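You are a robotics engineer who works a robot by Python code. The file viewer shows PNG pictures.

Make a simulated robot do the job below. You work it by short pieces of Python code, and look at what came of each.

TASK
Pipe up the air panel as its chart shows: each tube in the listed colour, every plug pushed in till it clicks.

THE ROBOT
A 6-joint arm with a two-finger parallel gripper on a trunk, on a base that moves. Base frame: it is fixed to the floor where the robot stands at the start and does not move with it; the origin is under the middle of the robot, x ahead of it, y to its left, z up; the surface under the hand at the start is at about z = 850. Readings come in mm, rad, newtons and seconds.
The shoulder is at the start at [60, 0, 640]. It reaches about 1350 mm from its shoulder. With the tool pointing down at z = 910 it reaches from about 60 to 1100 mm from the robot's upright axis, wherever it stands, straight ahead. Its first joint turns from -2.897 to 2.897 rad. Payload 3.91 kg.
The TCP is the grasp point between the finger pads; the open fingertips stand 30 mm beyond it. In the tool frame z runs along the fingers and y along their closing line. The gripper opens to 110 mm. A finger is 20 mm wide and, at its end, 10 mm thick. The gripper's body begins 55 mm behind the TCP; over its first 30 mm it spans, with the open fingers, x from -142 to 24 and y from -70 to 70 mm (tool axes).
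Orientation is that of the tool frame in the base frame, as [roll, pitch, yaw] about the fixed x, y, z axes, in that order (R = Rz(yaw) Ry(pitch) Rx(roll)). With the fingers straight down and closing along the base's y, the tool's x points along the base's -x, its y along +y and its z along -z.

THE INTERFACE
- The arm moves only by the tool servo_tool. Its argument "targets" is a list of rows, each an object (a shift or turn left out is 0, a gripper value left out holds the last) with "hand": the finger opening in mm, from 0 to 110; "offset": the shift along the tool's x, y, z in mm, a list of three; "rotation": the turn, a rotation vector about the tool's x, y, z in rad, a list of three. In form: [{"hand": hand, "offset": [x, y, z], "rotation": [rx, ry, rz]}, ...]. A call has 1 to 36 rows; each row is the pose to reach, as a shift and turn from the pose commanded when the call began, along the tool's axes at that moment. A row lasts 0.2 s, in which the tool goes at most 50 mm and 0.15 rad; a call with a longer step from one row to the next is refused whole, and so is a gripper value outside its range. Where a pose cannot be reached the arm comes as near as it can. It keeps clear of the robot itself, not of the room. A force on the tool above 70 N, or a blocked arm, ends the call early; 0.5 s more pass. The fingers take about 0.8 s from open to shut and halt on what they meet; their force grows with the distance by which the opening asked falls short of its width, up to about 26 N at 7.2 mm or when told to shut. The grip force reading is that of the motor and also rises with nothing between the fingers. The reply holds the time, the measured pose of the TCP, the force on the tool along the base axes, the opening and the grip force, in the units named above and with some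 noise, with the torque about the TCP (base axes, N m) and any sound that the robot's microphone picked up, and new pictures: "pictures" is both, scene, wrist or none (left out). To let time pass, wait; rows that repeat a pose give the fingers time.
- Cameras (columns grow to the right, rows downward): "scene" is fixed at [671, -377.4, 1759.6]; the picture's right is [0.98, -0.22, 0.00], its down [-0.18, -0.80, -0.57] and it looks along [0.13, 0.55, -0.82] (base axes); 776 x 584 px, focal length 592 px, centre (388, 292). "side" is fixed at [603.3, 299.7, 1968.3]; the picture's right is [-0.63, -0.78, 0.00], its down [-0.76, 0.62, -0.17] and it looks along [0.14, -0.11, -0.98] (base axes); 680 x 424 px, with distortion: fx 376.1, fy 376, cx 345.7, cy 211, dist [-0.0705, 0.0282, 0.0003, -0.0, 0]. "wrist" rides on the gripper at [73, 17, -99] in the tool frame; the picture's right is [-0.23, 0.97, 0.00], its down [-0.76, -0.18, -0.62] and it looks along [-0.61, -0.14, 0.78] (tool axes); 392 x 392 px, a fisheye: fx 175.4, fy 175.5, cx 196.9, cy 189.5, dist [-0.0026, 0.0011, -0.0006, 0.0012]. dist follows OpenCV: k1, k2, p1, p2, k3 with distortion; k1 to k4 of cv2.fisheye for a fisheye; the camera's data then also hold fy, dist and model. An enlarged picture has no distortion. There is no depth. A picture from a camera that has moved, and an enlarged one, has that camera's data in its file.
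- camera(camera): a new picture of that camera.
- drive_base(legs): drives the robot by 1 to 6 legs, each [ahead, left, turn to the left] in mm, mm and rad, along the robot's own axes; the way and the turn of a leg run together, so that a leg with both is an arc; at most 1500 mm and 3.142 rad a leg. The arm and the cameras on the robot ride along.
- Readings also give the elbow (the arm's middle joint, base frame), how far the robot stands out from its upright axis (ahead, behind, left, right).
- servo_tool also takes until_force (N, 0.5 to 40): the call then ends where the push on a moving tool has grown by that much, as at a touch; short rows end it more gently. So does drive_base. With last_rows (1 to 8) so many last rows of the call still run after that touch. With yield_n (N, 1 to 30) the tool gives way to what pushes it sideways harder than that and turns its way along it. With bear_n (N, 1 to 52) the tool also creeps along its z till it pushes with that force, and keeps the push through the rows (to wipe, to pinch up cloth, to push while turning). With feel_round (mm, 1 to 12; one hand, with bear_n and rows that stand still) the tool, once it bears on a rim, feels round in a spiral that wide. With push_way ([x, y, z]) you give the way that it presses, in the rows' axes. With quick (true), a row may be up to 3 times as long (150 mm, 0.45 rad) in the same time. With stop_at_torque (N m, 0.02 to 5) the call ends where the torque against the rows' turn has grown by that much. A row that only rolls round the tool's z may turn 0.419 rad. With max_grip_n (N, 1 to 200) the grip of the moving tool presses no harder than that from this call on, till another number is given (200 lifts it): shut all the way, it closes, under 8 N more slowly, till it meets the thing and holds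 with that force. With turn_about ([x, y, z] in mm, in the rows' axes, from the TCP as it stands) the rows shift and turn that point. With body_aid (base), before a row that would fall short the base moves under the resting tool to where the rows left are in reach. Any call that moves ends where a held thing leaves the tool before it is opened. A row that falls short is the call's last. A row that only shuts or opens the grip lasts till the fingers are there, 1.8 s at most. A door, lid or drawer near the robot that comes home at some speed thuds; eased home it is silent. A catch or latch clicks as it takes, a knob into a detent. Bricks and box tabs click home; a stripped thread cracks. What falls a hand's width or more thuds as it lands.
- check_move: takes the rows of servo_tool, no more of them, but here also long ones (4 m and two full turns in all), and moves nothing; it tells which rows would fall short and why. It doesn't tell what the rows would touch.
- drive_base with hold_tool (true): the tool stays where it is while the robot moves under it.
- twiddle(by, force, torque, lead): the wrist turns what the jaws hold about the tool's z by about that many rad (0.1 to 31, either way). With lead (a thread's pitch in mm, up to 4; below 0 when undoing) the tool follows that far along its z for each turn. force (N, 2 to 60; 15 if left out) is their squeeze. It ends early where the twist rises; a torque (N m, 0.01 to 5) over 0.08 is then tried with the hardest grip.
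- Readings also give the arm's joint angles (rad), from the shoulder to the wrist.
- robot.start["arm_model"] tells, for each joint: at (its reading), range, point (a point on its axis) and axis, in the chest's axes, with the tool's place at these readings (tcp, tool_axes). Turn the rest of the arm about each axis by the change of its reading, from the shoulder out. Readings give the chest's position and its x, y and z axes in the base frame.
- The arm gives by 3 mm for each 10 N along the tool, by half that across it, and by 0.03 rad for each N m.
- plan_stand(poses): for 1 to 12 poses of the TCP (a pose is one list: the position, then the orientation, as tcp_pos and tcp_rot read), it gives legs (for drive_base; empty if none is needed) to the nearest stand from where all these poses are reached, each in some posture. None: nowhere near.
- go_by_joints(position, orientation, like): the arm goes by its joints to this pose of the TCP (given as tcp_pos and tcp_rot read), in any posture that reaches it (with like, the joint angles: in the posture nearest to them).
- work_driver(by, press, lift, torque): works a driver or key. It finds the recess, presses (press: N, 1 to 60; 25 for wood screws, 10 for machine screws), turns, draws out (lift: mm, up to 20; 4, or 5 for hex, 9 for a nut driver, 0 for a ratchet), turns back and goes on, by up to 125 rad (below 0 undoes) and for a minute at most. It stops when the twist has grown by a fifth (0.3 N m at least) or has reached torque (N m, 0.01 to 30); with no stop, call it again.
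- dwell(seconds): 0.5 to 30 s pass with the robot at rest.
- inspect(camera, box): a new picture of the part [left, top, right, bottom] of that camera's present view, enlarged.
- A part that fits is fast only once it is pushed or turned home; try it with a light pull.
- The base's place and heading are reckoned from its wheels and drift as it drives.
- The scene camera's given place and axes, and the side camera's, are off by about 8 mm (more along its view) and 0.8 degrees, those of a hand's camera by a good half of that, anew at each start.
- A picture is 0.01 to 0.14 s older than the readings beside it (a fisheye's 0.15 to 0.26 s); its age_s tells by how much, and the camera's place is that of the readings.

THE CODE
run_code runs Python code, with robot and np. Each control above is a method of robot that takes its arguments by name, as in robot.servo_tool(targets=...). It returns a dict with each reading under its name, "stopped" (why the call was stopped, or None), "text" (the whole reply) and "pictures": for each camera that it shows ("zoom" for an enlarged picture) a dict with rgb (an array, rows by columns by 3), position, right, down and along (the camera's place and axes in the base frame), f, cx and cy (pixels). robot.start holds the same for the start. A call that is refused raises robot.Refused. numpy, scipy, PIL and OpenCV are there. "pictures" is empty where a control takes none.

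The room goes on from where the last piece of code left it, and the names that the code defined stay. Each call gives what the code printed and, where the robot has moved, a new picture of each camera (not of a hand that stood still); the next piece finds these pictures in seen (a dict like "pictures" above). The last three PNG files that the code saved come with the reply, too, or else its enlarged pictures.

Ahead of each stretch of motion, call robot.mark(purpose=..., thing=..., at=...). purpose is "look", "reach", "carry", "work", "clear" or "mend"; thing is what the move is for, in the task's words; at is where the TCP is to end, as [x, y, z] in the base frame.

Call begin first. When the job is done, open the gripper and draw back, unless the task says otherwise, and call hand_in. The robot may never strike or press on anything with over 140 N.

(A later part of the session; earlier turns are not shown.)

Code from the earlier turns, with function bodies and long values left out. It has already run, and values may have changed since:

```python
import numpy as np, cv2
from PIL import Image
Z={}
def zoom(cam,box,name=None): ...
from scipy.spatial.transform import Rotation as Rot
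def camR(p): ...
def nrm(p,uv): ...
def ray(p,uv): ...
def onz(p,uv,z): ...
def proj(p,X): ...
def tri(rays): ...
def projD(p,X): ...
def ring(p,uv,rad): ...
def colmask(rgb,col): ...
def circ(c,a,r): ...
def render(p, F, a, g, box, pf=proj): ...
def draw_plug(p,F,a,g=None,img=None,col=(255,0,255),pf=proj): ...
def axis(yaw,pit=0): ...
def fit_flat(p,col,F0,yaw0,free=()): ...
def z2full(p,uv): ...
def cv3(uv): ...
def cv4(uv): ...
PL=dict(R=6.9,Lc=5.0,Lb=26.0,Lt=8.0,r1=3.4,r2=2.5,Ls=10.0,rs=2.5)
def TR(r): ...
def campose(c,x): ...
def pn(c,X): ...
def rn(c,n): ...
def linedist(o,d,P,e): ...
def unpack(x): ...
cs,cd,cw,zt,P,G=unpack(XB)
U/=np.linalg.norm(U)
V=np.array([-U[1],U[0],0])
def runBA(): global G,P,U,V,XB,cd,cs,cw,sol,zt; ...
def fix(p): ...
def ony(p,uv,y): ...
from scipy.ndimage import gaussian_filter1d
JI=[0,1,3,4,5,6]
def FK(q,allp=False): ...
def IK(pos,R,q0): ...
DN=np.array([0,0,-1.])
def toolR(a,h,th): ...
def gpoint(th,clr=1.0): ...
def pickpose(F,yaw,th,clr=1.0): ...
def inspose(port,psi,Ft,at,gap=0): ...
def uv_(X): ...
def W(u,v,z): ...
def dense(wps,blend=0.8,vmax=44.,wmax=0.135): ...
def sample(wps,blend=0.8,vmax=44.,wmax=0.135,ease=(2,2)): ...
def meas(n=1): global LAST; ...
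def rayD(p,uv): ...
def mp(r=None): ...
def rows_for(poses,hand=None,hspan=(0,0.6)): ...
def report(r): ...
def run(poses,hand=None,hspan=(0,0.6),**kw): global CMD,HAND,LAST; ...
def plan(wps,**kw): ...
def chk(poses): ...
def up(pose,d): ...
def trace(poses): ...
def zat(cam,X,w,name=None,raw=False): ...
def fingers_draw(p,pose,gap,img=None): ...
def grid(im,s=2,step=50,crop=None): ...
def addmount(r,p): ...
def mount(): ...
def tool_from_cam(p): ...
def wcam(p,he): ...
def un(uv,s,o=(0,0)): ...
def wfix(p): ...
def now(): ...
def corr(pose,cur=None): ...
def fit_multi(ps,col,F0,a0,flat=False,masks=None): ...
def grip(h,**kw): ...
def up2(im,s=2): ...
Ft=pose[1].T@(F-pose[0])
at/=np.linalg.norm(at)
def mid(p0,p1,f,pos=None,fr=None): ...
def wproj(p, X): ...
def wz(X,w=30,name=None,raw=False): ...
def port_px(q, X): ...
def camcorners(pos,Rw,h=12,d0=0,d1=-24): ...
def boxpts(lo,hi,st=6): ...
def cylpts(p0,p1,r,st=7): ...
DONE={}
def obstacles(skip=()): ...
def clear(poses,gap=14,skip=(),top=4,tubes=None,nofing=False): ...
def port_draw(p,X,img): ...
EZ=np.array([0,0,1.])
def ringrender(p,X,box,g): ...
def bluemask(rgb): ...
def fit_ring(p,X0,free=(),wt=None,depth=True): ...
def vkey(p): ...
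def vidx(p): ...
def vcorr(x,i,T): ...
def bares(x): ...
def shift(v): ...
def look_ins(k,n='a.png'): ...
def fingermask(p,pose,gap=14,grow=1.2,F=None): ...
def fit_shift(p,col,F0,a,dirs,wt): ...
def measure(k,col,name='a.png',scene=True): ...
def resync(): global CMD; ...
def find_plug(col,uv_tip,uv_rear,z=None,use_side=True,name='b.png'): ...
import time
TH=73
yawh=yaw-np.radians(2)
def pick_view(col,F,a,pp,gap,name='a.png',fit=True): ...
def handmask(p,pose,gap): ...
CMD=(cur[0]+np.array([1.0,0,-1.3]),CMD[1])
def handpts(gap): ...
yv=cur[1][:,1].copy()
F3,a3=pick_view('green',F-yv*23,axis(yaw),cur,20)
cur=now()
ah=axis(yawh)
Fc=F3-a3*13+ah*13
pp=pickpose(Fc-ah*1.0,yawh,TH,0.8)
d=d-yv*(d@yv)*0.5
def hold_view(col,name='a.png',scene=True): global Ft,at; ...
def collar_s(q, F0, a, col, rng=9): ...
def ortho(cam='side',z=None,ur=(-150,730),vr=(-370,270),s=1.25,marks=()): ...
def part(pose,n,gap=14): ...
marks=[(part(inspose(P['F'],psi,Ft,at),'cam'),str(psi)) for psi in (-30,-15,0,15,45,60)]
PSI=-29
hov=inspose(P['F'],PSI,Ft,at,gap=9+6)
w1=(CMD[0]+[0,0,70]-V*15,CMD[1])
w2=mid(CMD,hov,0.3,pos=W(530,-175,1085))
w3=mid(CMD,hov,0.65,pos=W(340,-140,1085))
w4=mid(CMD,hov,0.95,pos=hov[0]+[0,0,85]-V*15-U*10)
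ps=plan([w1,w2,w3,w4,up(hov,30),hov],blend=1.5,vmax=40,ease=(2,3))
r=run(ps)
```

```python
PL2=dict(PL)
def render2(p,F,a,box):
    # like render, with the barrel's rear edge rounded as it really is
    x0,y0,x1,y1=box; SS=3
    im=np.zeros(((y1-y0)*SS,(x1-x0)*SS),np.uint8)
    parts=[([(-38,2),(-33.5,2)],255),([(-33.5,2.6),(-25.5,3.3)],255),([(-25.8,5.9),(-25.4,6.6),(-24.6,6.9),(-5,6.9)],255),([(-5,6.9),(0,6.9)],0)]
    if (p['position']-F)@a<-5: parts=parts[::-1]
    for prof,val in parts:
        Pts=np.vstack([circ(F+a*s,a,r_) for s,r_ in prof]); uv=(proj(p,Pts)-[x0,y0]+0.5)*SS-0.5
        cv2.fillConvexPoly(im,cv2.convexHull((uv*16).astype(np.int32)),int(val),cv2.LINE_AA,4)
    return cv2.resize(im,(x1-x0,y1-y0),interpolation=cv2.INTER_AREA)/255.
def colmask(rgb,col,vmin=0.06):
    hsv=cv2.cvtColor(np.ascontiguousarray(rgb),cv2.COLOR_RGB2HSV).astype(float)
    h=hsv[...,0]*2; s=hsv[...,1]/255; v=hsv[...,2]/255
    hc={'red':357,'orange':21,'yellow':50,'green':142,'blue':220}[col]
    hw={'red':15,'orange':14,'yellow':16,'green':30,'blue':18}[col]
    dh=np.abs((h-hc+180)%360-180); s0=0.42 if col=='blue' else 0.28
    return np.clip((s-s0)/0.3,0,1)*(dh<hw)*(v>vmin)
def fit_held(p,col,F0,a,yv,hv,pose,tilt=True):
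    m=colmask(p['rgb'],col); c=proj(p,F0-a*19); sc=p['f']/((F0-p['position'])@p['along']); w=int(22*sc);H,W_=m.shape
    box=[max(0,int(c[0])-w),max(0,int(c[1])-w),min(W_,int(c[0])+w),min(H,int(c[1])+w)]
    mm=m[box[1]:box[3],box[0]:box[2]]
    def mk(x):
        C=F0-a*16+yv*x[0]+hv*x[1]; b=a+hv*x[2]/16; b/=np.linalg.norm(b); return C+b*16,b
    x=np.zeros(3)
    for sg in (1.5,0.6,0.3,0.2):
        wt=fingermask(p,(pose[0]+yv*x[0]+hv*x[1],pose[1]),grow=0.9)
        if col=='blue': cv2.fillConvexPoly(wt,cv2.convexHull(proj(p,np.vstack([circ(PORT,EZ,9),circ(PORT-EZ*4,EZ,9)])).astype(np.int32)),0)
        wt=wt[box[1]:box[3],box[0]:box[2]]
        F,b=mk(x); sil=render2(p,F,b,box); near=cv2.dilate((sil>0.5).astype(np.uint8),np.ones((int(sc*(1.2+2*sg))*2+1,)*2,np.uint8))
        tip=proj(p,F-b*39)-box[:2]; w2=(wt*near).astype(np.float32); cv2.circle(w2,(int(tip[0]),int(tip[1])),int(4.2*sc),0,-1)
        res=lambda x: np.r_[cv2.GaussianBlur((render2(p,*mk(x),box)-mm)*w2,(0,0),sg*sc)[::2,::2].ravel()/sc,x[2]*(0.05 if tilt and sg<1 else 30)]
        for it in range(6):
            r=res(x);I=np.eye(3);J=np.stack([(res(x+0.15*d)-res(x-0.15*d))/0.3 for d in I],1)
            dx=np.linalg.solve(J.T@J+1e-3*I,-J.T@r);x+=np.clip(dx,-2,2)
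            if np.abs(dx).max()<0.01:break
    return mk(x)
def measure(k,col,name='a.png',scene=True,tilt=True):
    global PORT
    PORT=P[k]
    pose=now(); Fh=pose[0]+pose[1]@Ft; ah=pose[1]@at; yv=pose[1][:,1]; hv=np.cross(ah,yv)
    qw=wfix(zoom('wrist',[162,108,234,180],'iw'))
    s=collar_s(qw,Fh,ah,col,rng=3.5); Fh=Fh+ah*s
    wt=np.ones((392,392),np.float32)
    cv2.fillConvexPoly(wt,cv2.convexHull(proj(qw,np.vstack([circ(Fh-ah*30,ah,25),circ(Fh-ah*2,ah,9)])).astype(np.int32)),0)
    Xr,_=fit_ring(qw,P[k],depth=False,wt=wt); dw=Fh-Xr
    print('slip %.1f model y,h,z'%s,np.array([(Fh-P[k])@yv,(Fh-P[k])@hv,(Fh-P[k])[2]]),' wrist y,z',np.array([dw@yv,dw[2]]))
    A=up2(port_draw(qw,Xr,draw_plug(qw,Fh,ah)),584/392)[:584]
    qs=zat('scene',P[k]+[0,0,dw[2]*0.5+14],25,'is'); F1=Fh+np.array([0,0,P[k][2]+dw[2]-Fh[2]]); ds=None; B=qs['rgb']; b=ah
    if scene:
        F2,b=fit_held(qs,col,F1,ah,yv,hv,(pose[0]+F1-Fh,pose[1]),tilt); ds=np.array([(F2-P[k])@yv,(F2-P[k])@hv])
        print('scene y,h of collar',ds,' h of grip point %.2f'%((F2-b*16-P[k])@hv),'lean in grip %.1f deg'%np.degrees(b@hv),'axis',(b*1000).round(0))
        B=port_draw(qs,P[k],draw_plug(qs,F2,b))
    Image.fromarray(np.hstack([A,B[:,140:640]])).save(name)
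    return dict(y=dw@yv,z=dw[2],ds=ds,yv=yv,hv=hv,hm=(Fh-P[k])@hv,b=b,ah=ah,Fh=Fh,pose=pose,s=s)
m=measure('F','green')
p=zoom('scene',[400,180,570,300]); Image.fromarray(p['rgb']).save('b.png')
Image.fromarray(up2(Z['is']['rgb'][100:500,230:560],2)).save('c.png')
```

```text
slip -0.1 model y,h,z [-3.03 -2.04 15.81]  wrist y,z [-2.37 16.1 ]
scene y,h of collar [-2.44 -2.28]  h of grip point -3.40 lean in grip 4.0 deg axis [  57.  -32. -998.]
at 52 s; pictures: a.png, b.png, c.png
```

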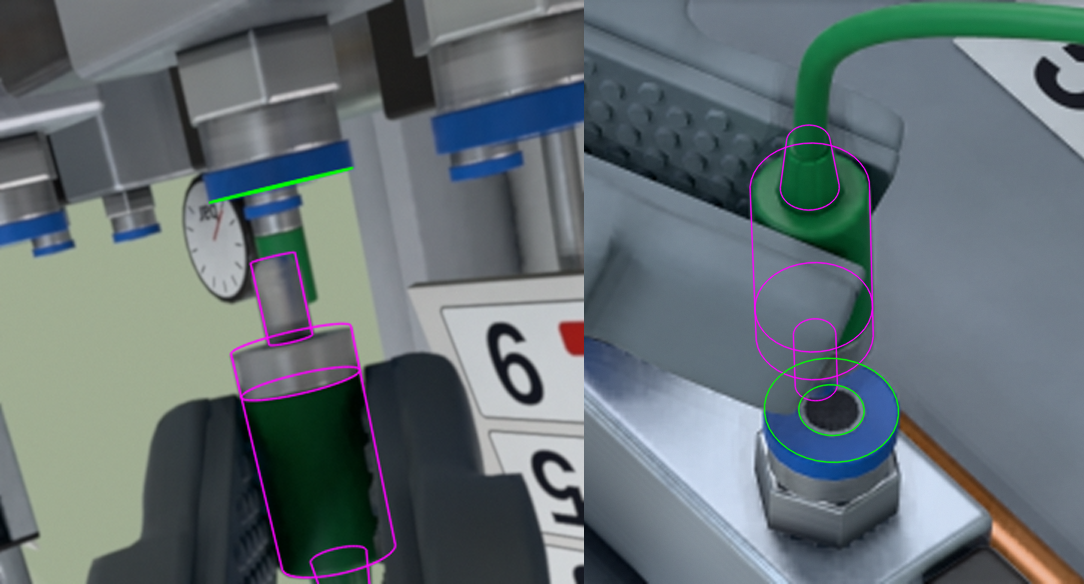

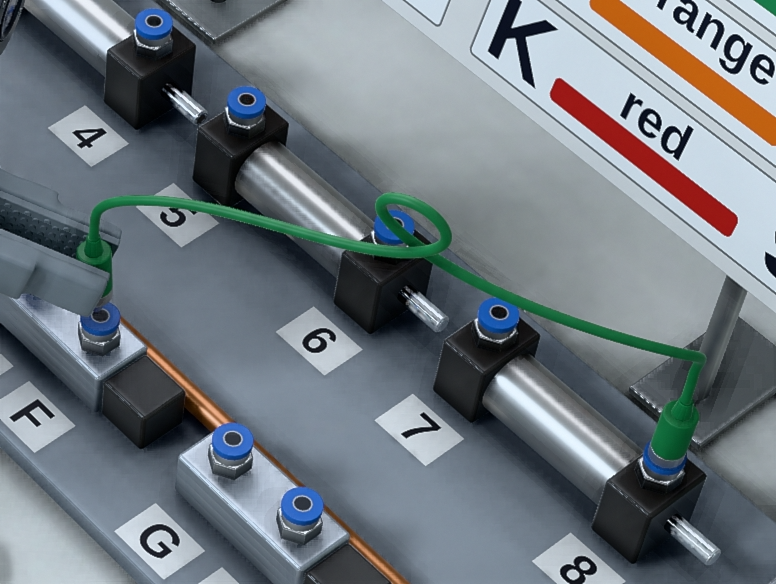

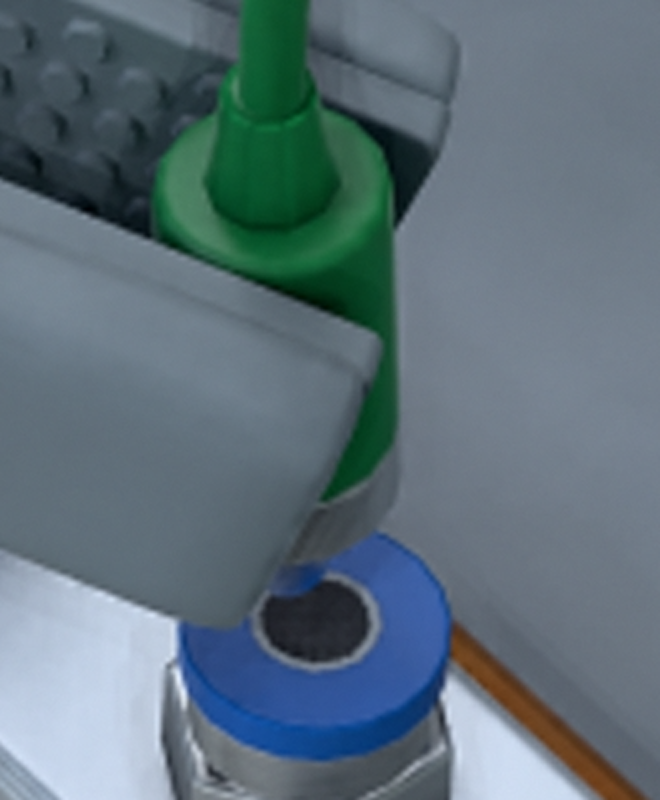

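```python
def align(m,zt_,lean=True,wy=0.6):
    global Ft,at
    y=wy*(m['y']-0.15)+(1-wy)*m['ds'][0] if m['ds'] is not None else m['y']-0.15
    h=m['ds'][1] if m['ds'] is not None else m['hm']+HB
    b=m['b']; pose=m['pose']
    Ft=pose[1].T@(m['Fh']-pose[0])
    if lean:
        Ft=Ft+pose[1].T@((b-m['ah'])*16); at=pose[1].T@b
        ax=np.cross(b,DN); dR=Rot.from_rotvec(ax).as_matrix()
    else: dR=np.eye(3)
    Fc=CMD[0]+CMD[1]@Ft
    Fn=Fc-m['yv']*y-m['hv']*h+EZ*(zt_-m['z'])
    R=dR@CMD[1]; return (Fn-R@Ft,R)
HB=0
tg=align(m,10.8); print(tg[0]-CMD[0])
robot.mark(purpose='work',thing='green plug into port F',at=[float(v) for v in tg[0]-[0,0,11]])
r=run([mid(CMD,tg,0.6),tg]); time.sleep(0.3)
m=measure('F','green')
```

```text
[ 4.55  0.33 -3.6 ]
t 53.2 pos [873.3 299.7 935.5] err [-3.84 -1.82 -0.11] rot err(mrad) [-3.6 -1.7 -0.6] F [-0.7, 0.5, 0.5] gap 13.1 25.9 q [-0.55  0.32  1.66 -1.41  0.97  1.83] stop None
    ["joints allow a turn about the tool's z of: [1.047, -4.712]"]
slip -0.5 model y,h,z [-0.67  1.39 12.73]  wrist y,z [-0.53 12.24]
scene y,h of collar [-0.83  0.01]  h of grip point 0.10 lean in grip -0.3 deg axis [    0.    -1. -1000.]
at 53 s; pictures: scene, wrist, side, a.png
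```

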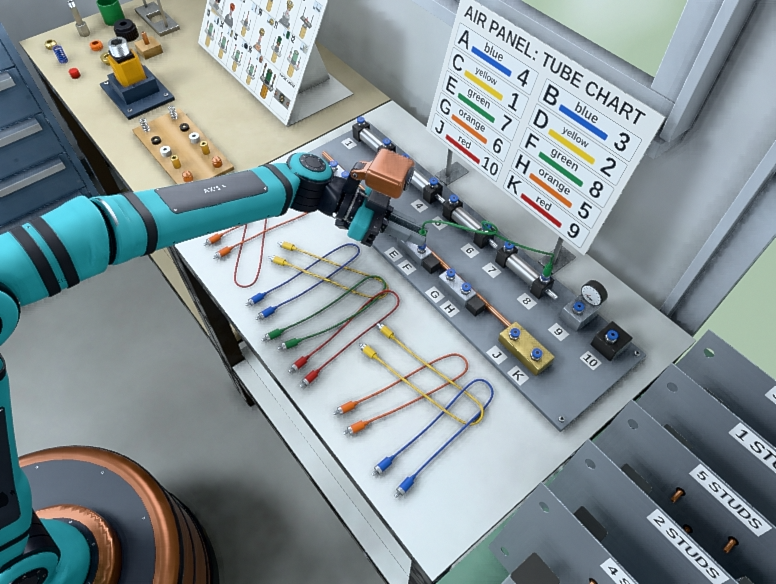

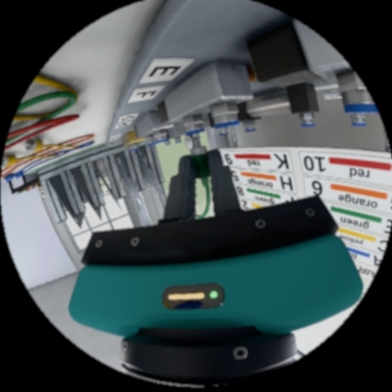

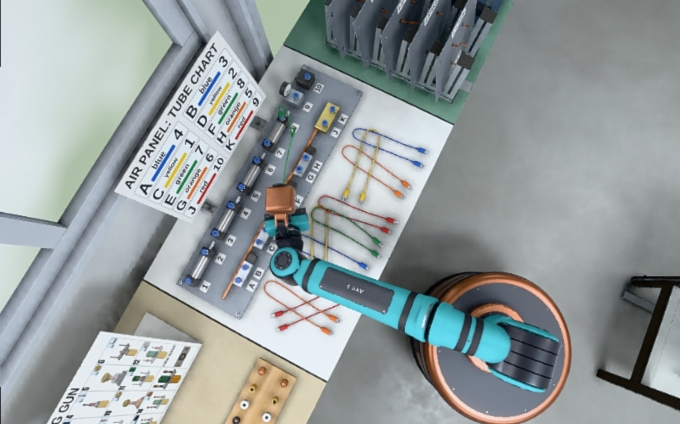

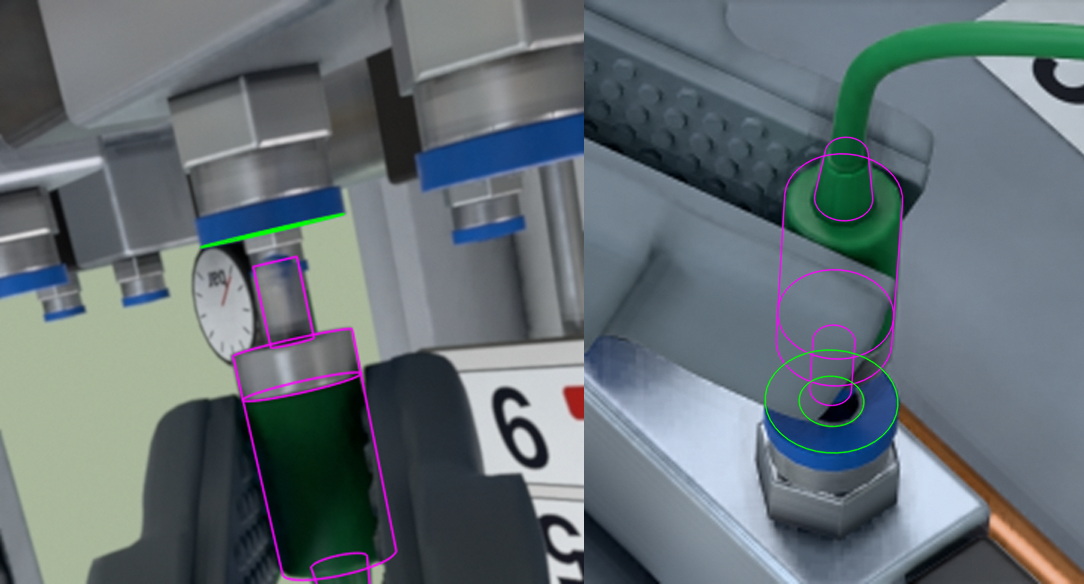

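```python
def heard(r): return [l for l in r['text'].split('\n') if l.startswith('heard')]
def press(m,over=2.8,uf=17):
    global CMD
    y=0.6*(m['y']-0.15)+0.4*m['ds'][0] if m['ds'] is not None else m['y']-0.15
    h=m['ds'][1] if m['ds'] is not None else m['hm']+HB
    lat=-m['yv']*y-m['hv']*h; e0=now()[0]-CMD[0]
    zs=[z for z in (11,9,7,5,3,1,-0.8,-2,-over) if z<m['z']-0.5]
    r=run([shift(lat+EZ*(z-m['z'])) for z in zs],until_force=uf)
    if r['stopped']:
        cur=now(); CMD=(np.array([CMD[0][0],CMD[0][1],cur[0][2]-e0[2]-r['ft_force'][2]*0.25]),CMD[1])
    print('torque',r['wrist_torque']); return r
r=press(m); time.sleep(0.3)
m2=measure('F','green',tilt=True)
```

```text
t 55.3 pos [874.8 300.7 925.3] err [-2.69 -1.47  4.73] rot err(mrad) [-6.1 -8.3 -1.8] F [-1.6, -1.3, 8.7] gap 13.1 26.3 q [-0.55  0.33  1.67 -1.43  0.97  1.87] stop None
    ["joints allow a turn about the tool's z of: [1.047, -4.887]", 'heard: snap']
torque [-0.15, -0.13, -0.02]
slip -0.6 model y,h,z [-1.45  2.69  0.78]  wrist y,z [-0.06  0.82]
scene y,h of collar [-0.25 -0.23]  h of grip point -0.11 lean in grip -0.4 deg axis [    6.    -3. -1000.]
at 55 s; pictures: scene, wrist, side, a.png
```

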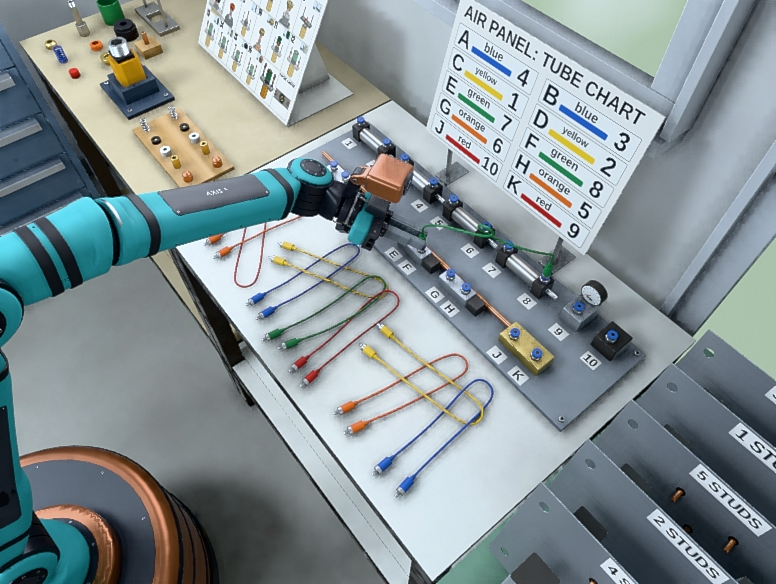

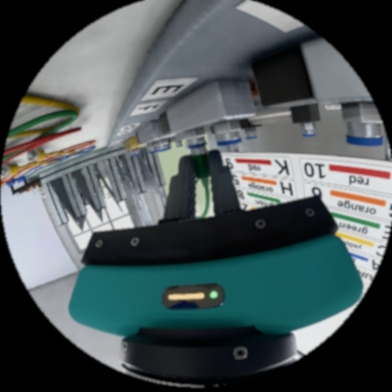

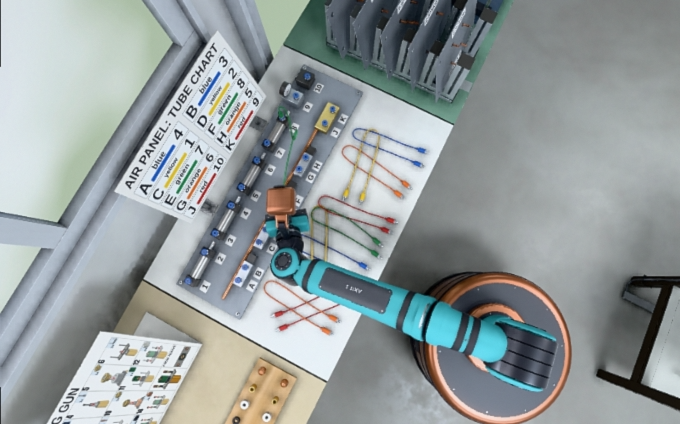

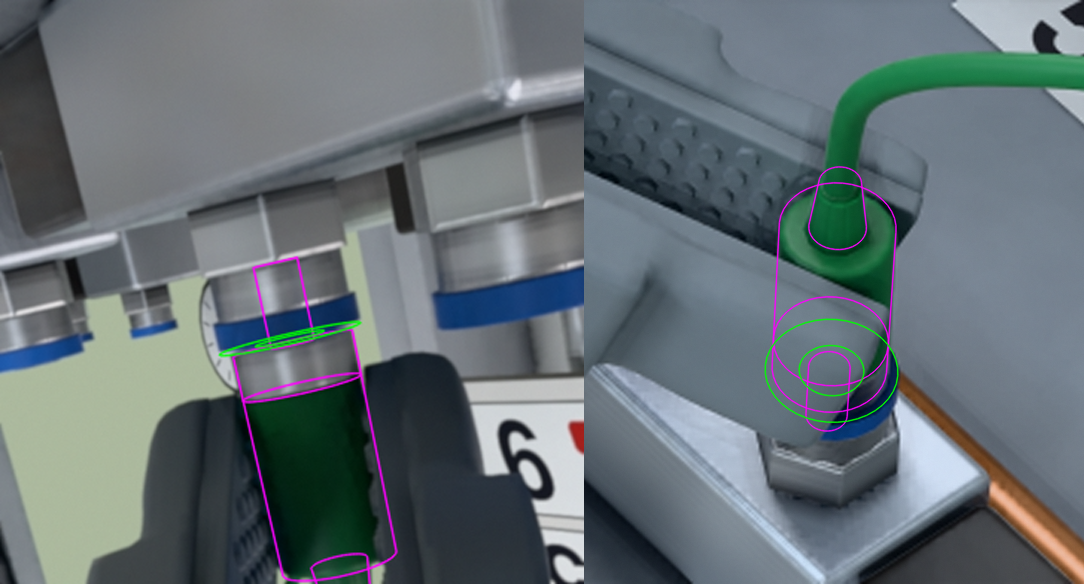

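```python
def pull(r,target=-3.5):
    d=(r['ft_force'][2]-target)*0.45
    z0=now()[0][2]; r=run([shift([0,0,d*0.55]),shift([0,0,d])]); print('pull: rose %.1f for %.1f commanded'%(now()[0][2]-z0,d)); return r
r=pull(r)
def find2(col,u,v,yawdeg,cams=('scene','side'),name='b.png',z=None,flat=False):
    a=axis(np.radians(yawdeg)); F=W(u,v,z or zt+7)+a*15
    ps=[zat(c,F-a*15,{'scene':50,'side':42}[c]) for c in cams]
    F,a=fit_multi(ps,col,F,a,flat=flat or len(cams)<2)
    Image.fromarray(np.hstack([draw_plug(p,F,a)[p['rgb'].shape[0]//2-210:p['rgb'].shape[0]//2+210,100:-100] for p in ps])).save(name)
    print('F',F,'uv',uv_(F),'yaw',np.degrees(np.arctan2(a[1],a[0])).round(1),'pitch',np.degrees(np.arcsin(a[2])).round(1))
    return F,a
F,a=find2('red',*uv_(G['r2b'])[:2],-147)
```

```text
t 56.0 pos [875.2 300.7 925.5] err [-2.29 -1.47 -0.56] rot err(mrad) [-6.1  4.2 -2.7] F [-5.3, -3.3, -2.4] gap 13.1 26.0 q [-0.55  0.33  1.67 -1.41  0.97  1.85] stop None
    ["joints allow a turn about the tool's z of: [1.047, -4.712]"]
pull: rose 0.1 for 5.5 commanded
F [634.78  87.8  856.68] uv [ 356.08 -319.91  856.68] yaw -147.0 pitch -1.1
at 56 s; pictures: scene, wrist, side, b.png
```

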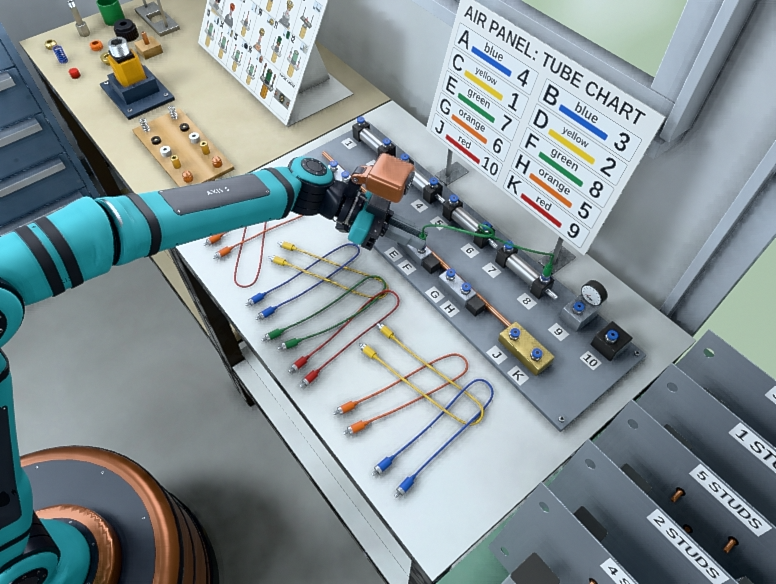

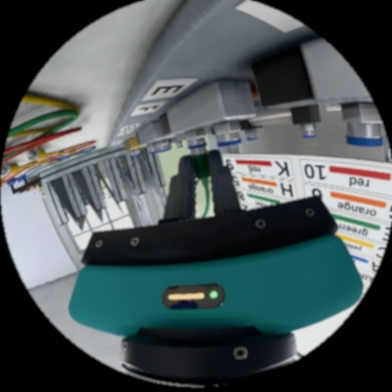

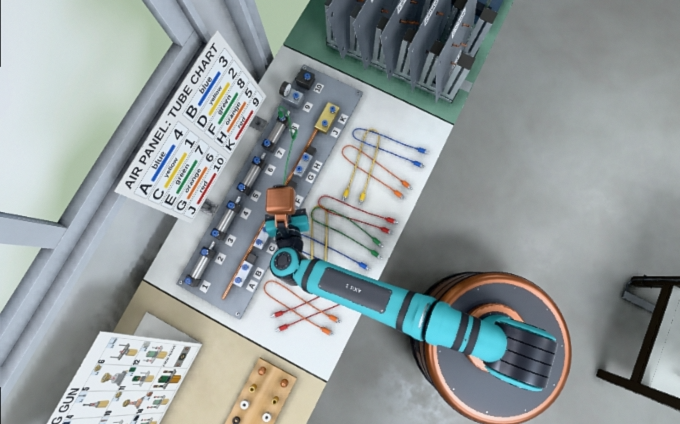

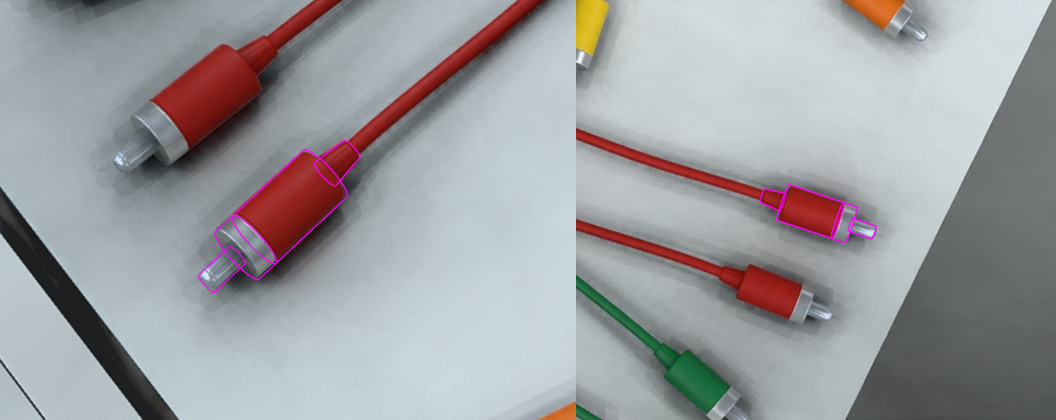

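```python
def recentre(k=0.7):
    global CMD
    p=0.5*(now()[0]+mp()[0]); CMD=(CMD[0]+k*(p-CMD[0]),CMD[1])
def release(k,col,gap=26):
    DONE[k]=col
    robot.mark(purpose='clear',thing='%s plug in port %s'%(col,k),at=[float(v) for v in CMD[0]])
    r=run([shift([0,0,-0.6]),shift([0,0,-1.0])],hand=gap,hspan=(0,0.01)); recentre(); return r
def backoff(d=32,upz=20):
    hv=CMD[1][:,2].copy(); hv[2]=0; hv/=np.linalg.norm(hv); return (CMD[0]-hv*d+EZ*upz,CMD[1])
TH=66; yaw=np.arctan2(a[1],a[0]); F[2]=zt+7
pp=pickpose(F,yaw,TH,0.8)
r=release('F','green')
w1=backoff(); w2=mid(CMD,pp,0.5,pos=W(270,-190,1010),fr=0.45)
ps=plan([w1,w2,up(pp,70),up(pp,18)],blend=1.4); trace(ps); print(clear(ps[1:],gap=26))
robot.mark(purpose='reach',thing='red tube, first plug',at=[float(v) for v in pp[0]])
r=run(ps,hand=24,hspan=(0.4,0.8))
F2,a2=pick_view('red',F,axis(yaw),pp,24)
```

```text
t 57.9 pos [874.7 300.5 926. ] err [-2.79 -1.67  0.94] rot err(mrad) [-0.5  6.9 -7.3] F [0.4, -0.1, -0.8] gap 25.8 0.1 q [-0.55  0.33  1.66 -1.41  0.97  1.85] stop None
    ["joints allow a turn about the tool's z of: [1.047, -4.712]"]
n 18 qmin [-0.57  0.05  1.64 -1.39  0.91 -0.34] qmax [-0.22  0.32  1.72 -0.14  1.69  1.83] max step [0.03 0.05 0.03 0.17 0.09 0.22]
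[('fing', 'portF', 11.4, 0), ('fing', 'table', 18.8, 16), ('fing', 'portE', 21.9, 0), ('fing', 'blkE', 35.9, 0)]
t 62.2 pos [654.3 100.4 900.6] err [-1.13 -0.83  0.13] rot err(mrad) [-2.1 -1.2 -2.8] F [-0.4, 0.8, -0.2] gap 23.9 0.1 q [-0.22  0.16  1.72 -0.15  1.64 -0.34] stop None
    ["joints allow a turn about the tool's z of: [3.316, -2.618]"]
wrist sees plug at [ 0.3  -1.19  0.  ] yaw -0.1
at 62 s; pictures: scene, wrist, side, a.png
```

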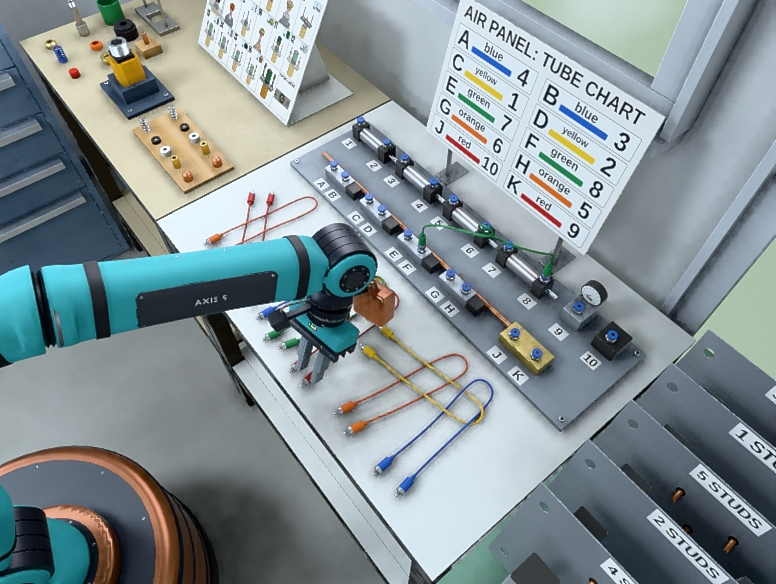

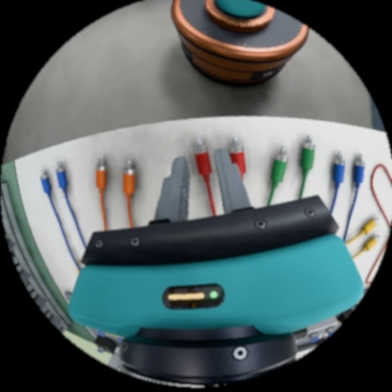

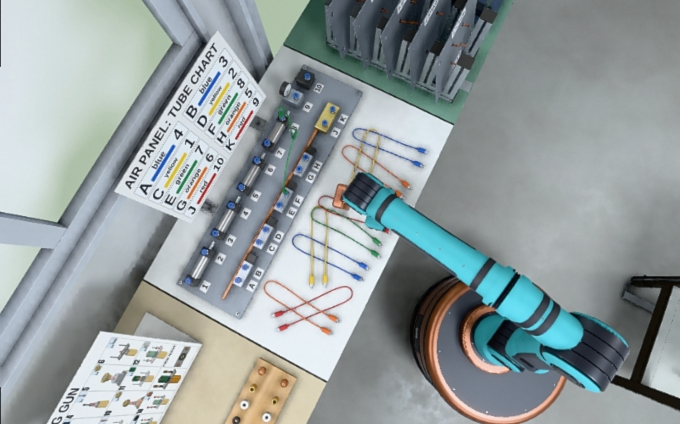

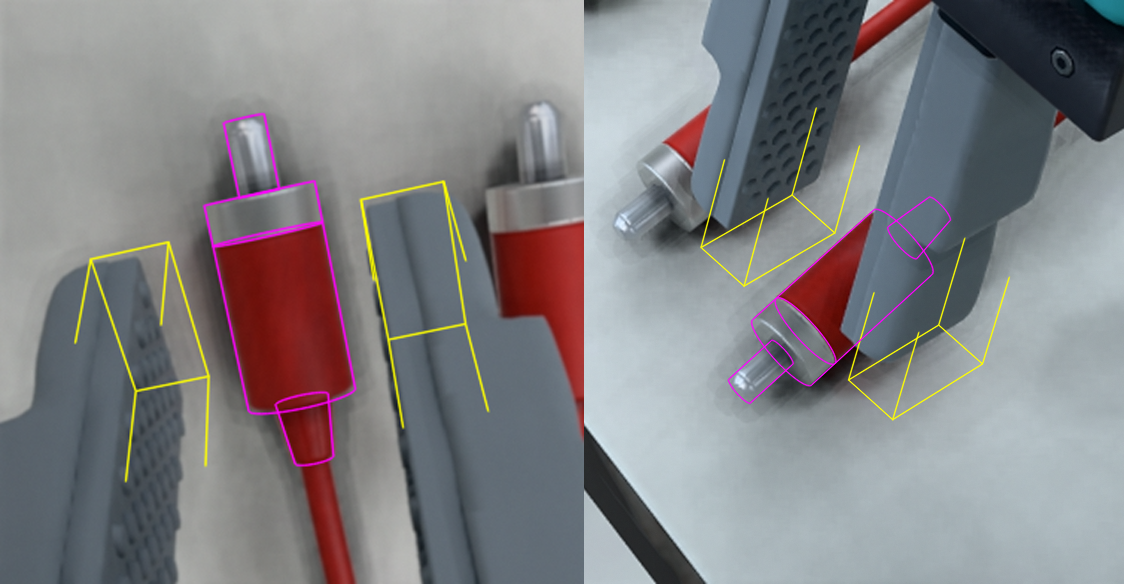

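```python
def descend_grip(F2,a2,col,ds=0.0,lat=0.0,clr=0.8,close=True):
    global pp
    yaw=np.arctan2(a2[1],a2[0]); pp=pickpose(F2-axis(yaw)*ds,yaw,TH,clr); pp=(pp[0]+pp[1][:,1]*lat,pp[1])
    cur=now(); d=pp[0]-cur[0]; d[2]=pp[0][2]-0.5*(cur[0][2]+mp()[0][2])
    tg=(CMD[0]+d,pp[1]); dz=-d[2]
    r=run([(tg[0]-np.array([d[0],d[1],0])*f+EZ*dz*g,mid(CMD,tg,1-f)[1]) for f,g in ((0.4,0.72),(0,0.36),(0,0.1),(0,0))])
    if close and np.linalg.norm(r['ft_force'])<4:
        r=grip(0); hold_view(col)
    return r
r=descend_grip(F2,a2,'red')
assert 11.5<r['finger_gap']<14.5
Rv=toolR(axis(np.radians(-155),np.radians(-15)),DN,TH)
w1=up(CMD,50); w2=(W(320,-215,1130),Rv)
ps=plan([w1,w2],blend=1.2,vmax=34); trace(ps)
robot.mark(purpose='carry',thing='red tube, plug for port K',at=[float(v) for v in P['K']+[0,0,35]])
r=run(ps)
Image.fromarray(zoom('scene',[200,190,480,400])['rgb']).save('b.png')
Image.fromarray(zoom('side',[270,160,420,290])['rgb']).save('c.png')
```

```text
t 63.4 pos [655.1  99.2 882.6] err [-0.31 -2.06  0.02] rot err(mrad) [-2.1 -1.2 -1.5] F [0.4, 0.4, 0.2] gap 23.9 0.0 q [-0.22  0.17  1.75 -0.15  1.61 -0.33] stop None
    ["joints allow a turn about the tool's z of: [3.316, -2.618]"]
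t 63.9 pos [655.7 101.4 882.7] err [0.29 0.14 0.12] rot err(mrad) [-2.1 -1.2 -1.5] F [-0.6, -0.8, -0.3] gap 12.6 26.1 q [-0.22  0.17  1.75 -0.15  1.61 -0.33] stop None
    ['mean force: [-0.37, -0.09, -0.15]', "joints allow a turn about the tool's z of: [3.316, -2.618]"]
s -0.6000000000000298 Ft [11.34  0.   33.64] nominal [12.15  0.   33.29] theta 65.92811220635384
n 10 qmin [-0.25  0.16  1.21 -0.14  1.63 -0.34] qmax [-0.22  0.22  1.73 -0.03  1.87 -0.19] max step [0.01 0.01 0.08 0.02 0.04 0.03]
t 66.8 pos [ 715.3  165.  1129. ] err [-0.26  1.16 -1.  ] rot err(mrad) [2.4 5.5 1.5] F [0.9, -0.7, 0.9] gap 12.6 26.6 q [-0.25  0.21  1.22 -0.03  1.87 -0.19] stop None
    ["joints allow a turn about the tool's z of: [2.793, -2.443]"]
at 67 s; pictures: scene, wrist, side, a.png, b.png, c.png
```

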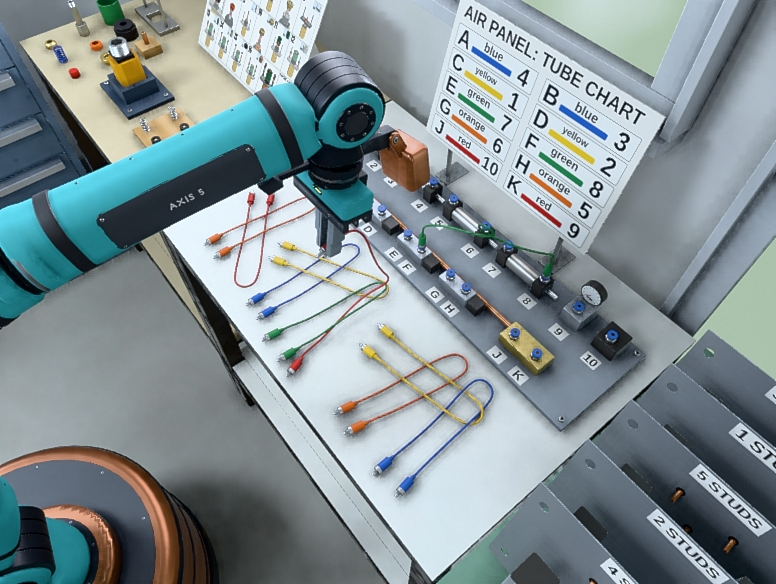

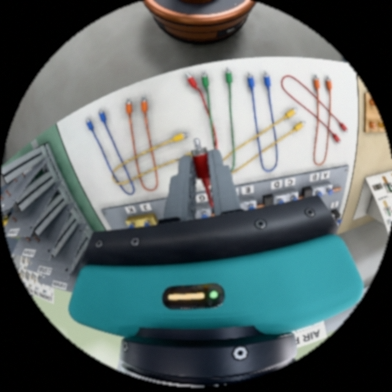

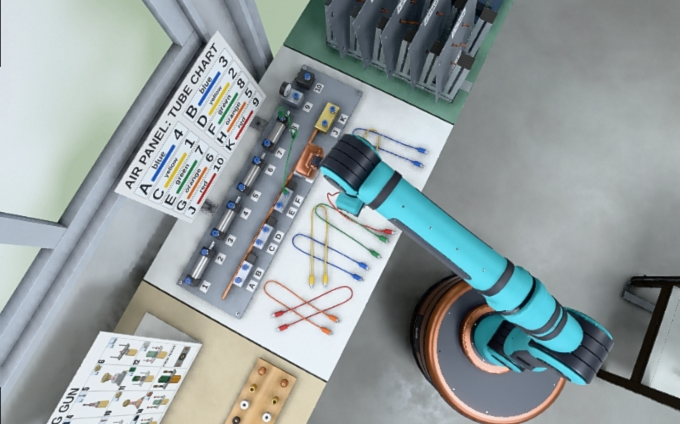

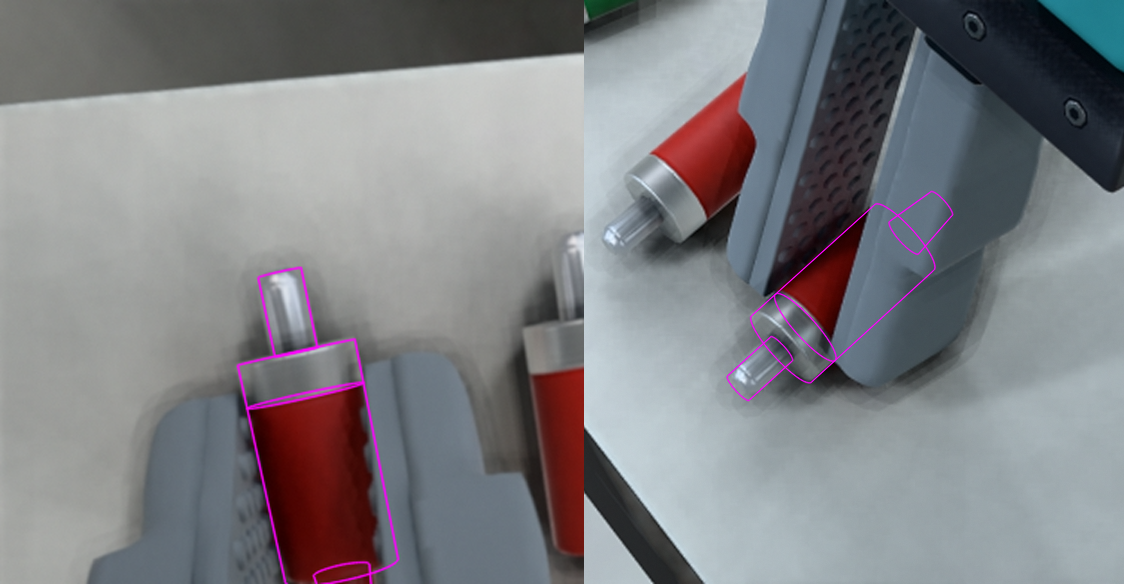

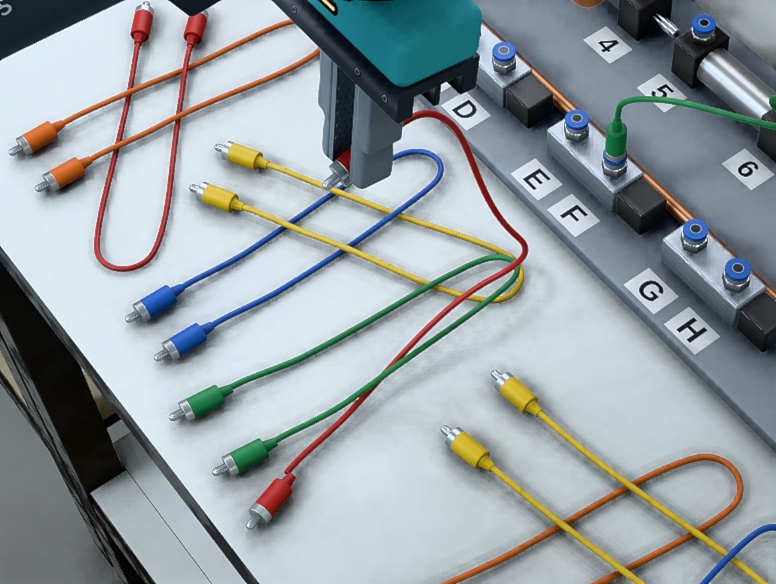

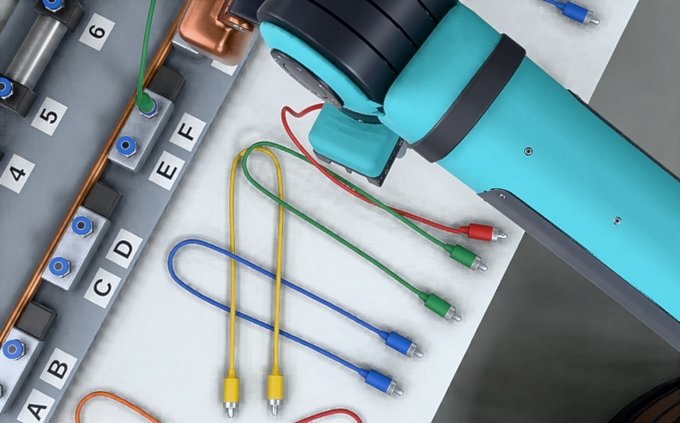

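```python
def carryR(psi,pitch): 
    # hand heading psi, plug pitched 'pitch' degrees below level (90 = upright)
    h=axis(np.radians(psi)); p=np.radians(pitch); a=-h*np.cos(p)+DN*np.sin(p); hh=h*np.sin(p)+DN*np.cos(p)
    return toolR(a,hh,np.degrees(np.arctan2(at[0],at[2])))
w2=(W(275,-215,1300),carryR(20,45))
ps=plan([w2],vmax=26); trace(ps)
r=run(ps); time.sleep(0.5)
Image.fromarray(zoom('scene',[200,160,480,400])['rgb']).save('b.png')
Image.fromarray(zoom('side',[270,160,420,290])['rgb']).save('c.png')
```

```text
n 9 qmin [-0.31  0.12  1.03 -0.03  1.63 -0.18] qmax [-0.26  0.21  1.21  0.02  1.86 -0.04] max step [0.01 0.02 0.03 0.01 0.04 0.02]
t 71.9 pos [ 696.9  204.2 1300. ] err [-0.15 -0.65  0.  ] rot err(mrad) [-1.3  1.9  0.3] F [0.2, 0.3, -0.6] gap 12.6 25.9 q [-0.31  0.12  1.02  0.01  1.64 -0.04] stop None
    ["joints allow a turn about the tool's z of: [2.967, -2.967]"]
at 73 s; pictures: scene, wrist, side, b.png, c.png
```

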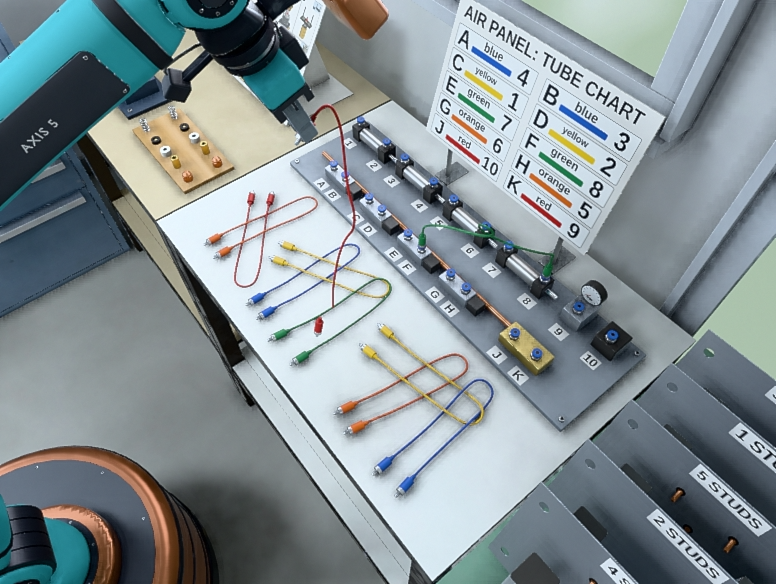

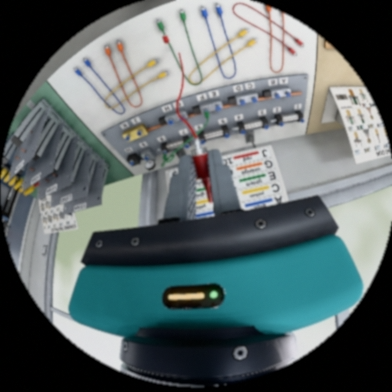

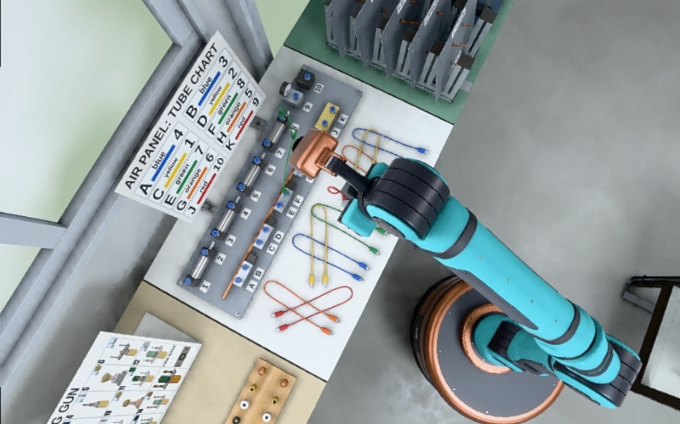

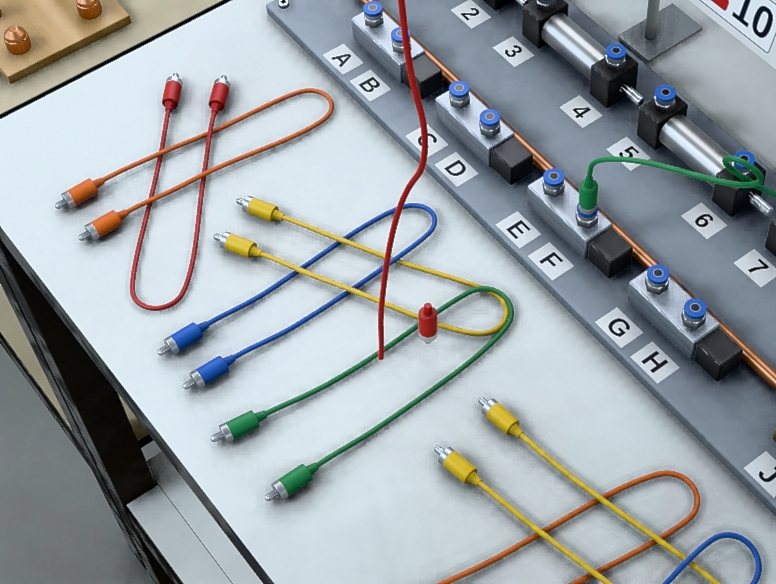

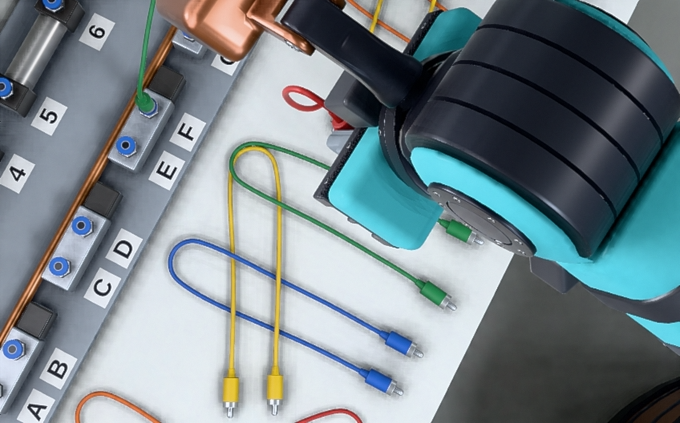

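```python
def blob(p,col,X0,rad=90):
    m=(colmask(p['rgb'],col)>0.5).astype(np.uint8); sc=p['f']/((X0-p['position'])@p['along']); k=int(8*sc)|1
    o=cv2.morphologyEx(m,cv2.MORPH_OPEN,cv2.getStructuringElement(cv2.MORPH_ELLIPSE,(k,k)))
    n,l,s_,c=cv2.connectedComponentsWithStats(o); u=proj(p,X0)
    c=[x for x in c[1:] if np.linalg.norm(x-u)<rad*sc]
    return min(c,key=lambda x:np.linalg.norm(x-u)) if c else None
X0=W(280,-190,930)
for i in range(8):
    qs=zat('scene',X0,90); qw=wz(X0,45); a_,b_=blob(qs,'red',X0),blob(qw,'red',X0)
    if a_ is not None and b_ is not None:
        X,e=tri([(qs['position'],ray(qs,a_)),(qw['position'],ray(qw,b_))]); print(uv_(X),np.round(e,1))
    else: print(a_,b_)
```

```text
[ 306.54 -243.92  901.31] [0. 0.]
[314.62 454.51] None
[ 306.35 -235.77  905.22] [5.2 5.2]
[ 290.28 -185.29  896.77] [6.8 6.8]
[ 275.82 -147.18  889.21] [0.7 0.7]
[ 261.4  -101.44  902.69] [7.6 7.6]
None None
None None
at 76 s; pictures: 310_zoom.png, 311_zoom.png, 313_zoom.png
```

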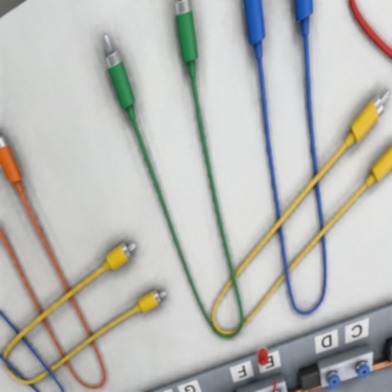

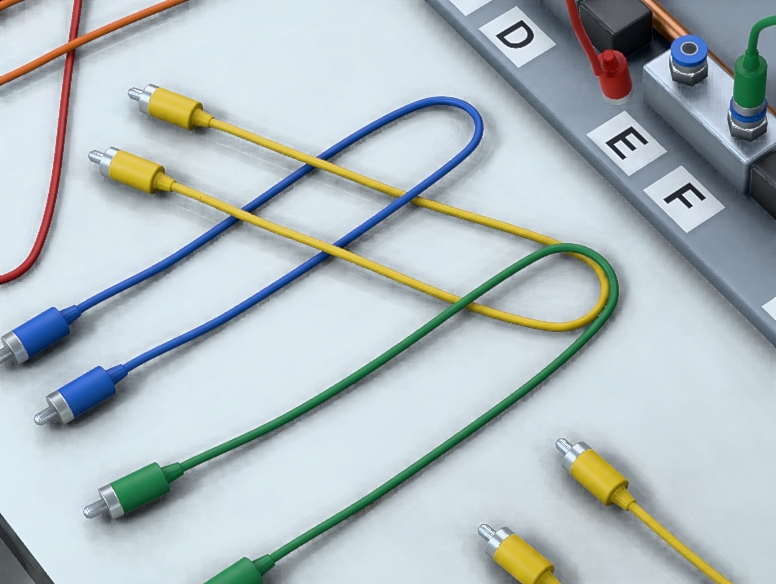

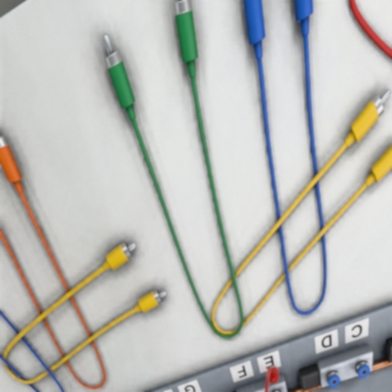

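```python
def minjerk(p0,p1,n,arc=0):
    out=[]
    for i in range(1,n+1):
        t=i/n; s=10*t**3-15*t**4+6*t**5; p,R=mid(p0,p1,s); out.append((p+EZ*arc*np.sin(np.pi*min(1,t*1.0))**0.7,R))
    return out
tg=(W(636,-300,1296),carryR(15,45))
ps=minjerk(CMD,tg,15,arc=30)
ps+= [up(tg,-z) for z in (6,14,23,32)]
trace(ps); print(clear(ps,top=2))
r=run(ps); time.sleep(0.6)
Image.fromarray(zoom('scene',[380,340,620,560])['rgb']).save('b.png')
Image.fromarray(zoom('side',[340,70,470,190])['rgb']).save('c.png')
```

```text
n 19 qmin [-0.31  0.13  0.8   0.02  1.63 -0.49] qmax [ 0.27  0.27  0.99  0.19  1.75 -0.04] max step [0.07 0.02 0.04 0.02 0.03 0.06]
[]
t 83.9 pos [ 768.5 -159.2 1263.5] err [ 0.43 -0.05 -0.5 ] rot err(mrad) [-3.2  2.5 -0.1] F [0.6, -0.2, -0.2] gap 12.6 26.3 q [ 0.27  0.2   0.99  0.18  1.63 -0.5 ] stop None
    ["joints allow a turn about the tool's z of: [3.491, -2.443]"]
at 84 s; pictures: scene, wrist, side, b.png, c.png
```

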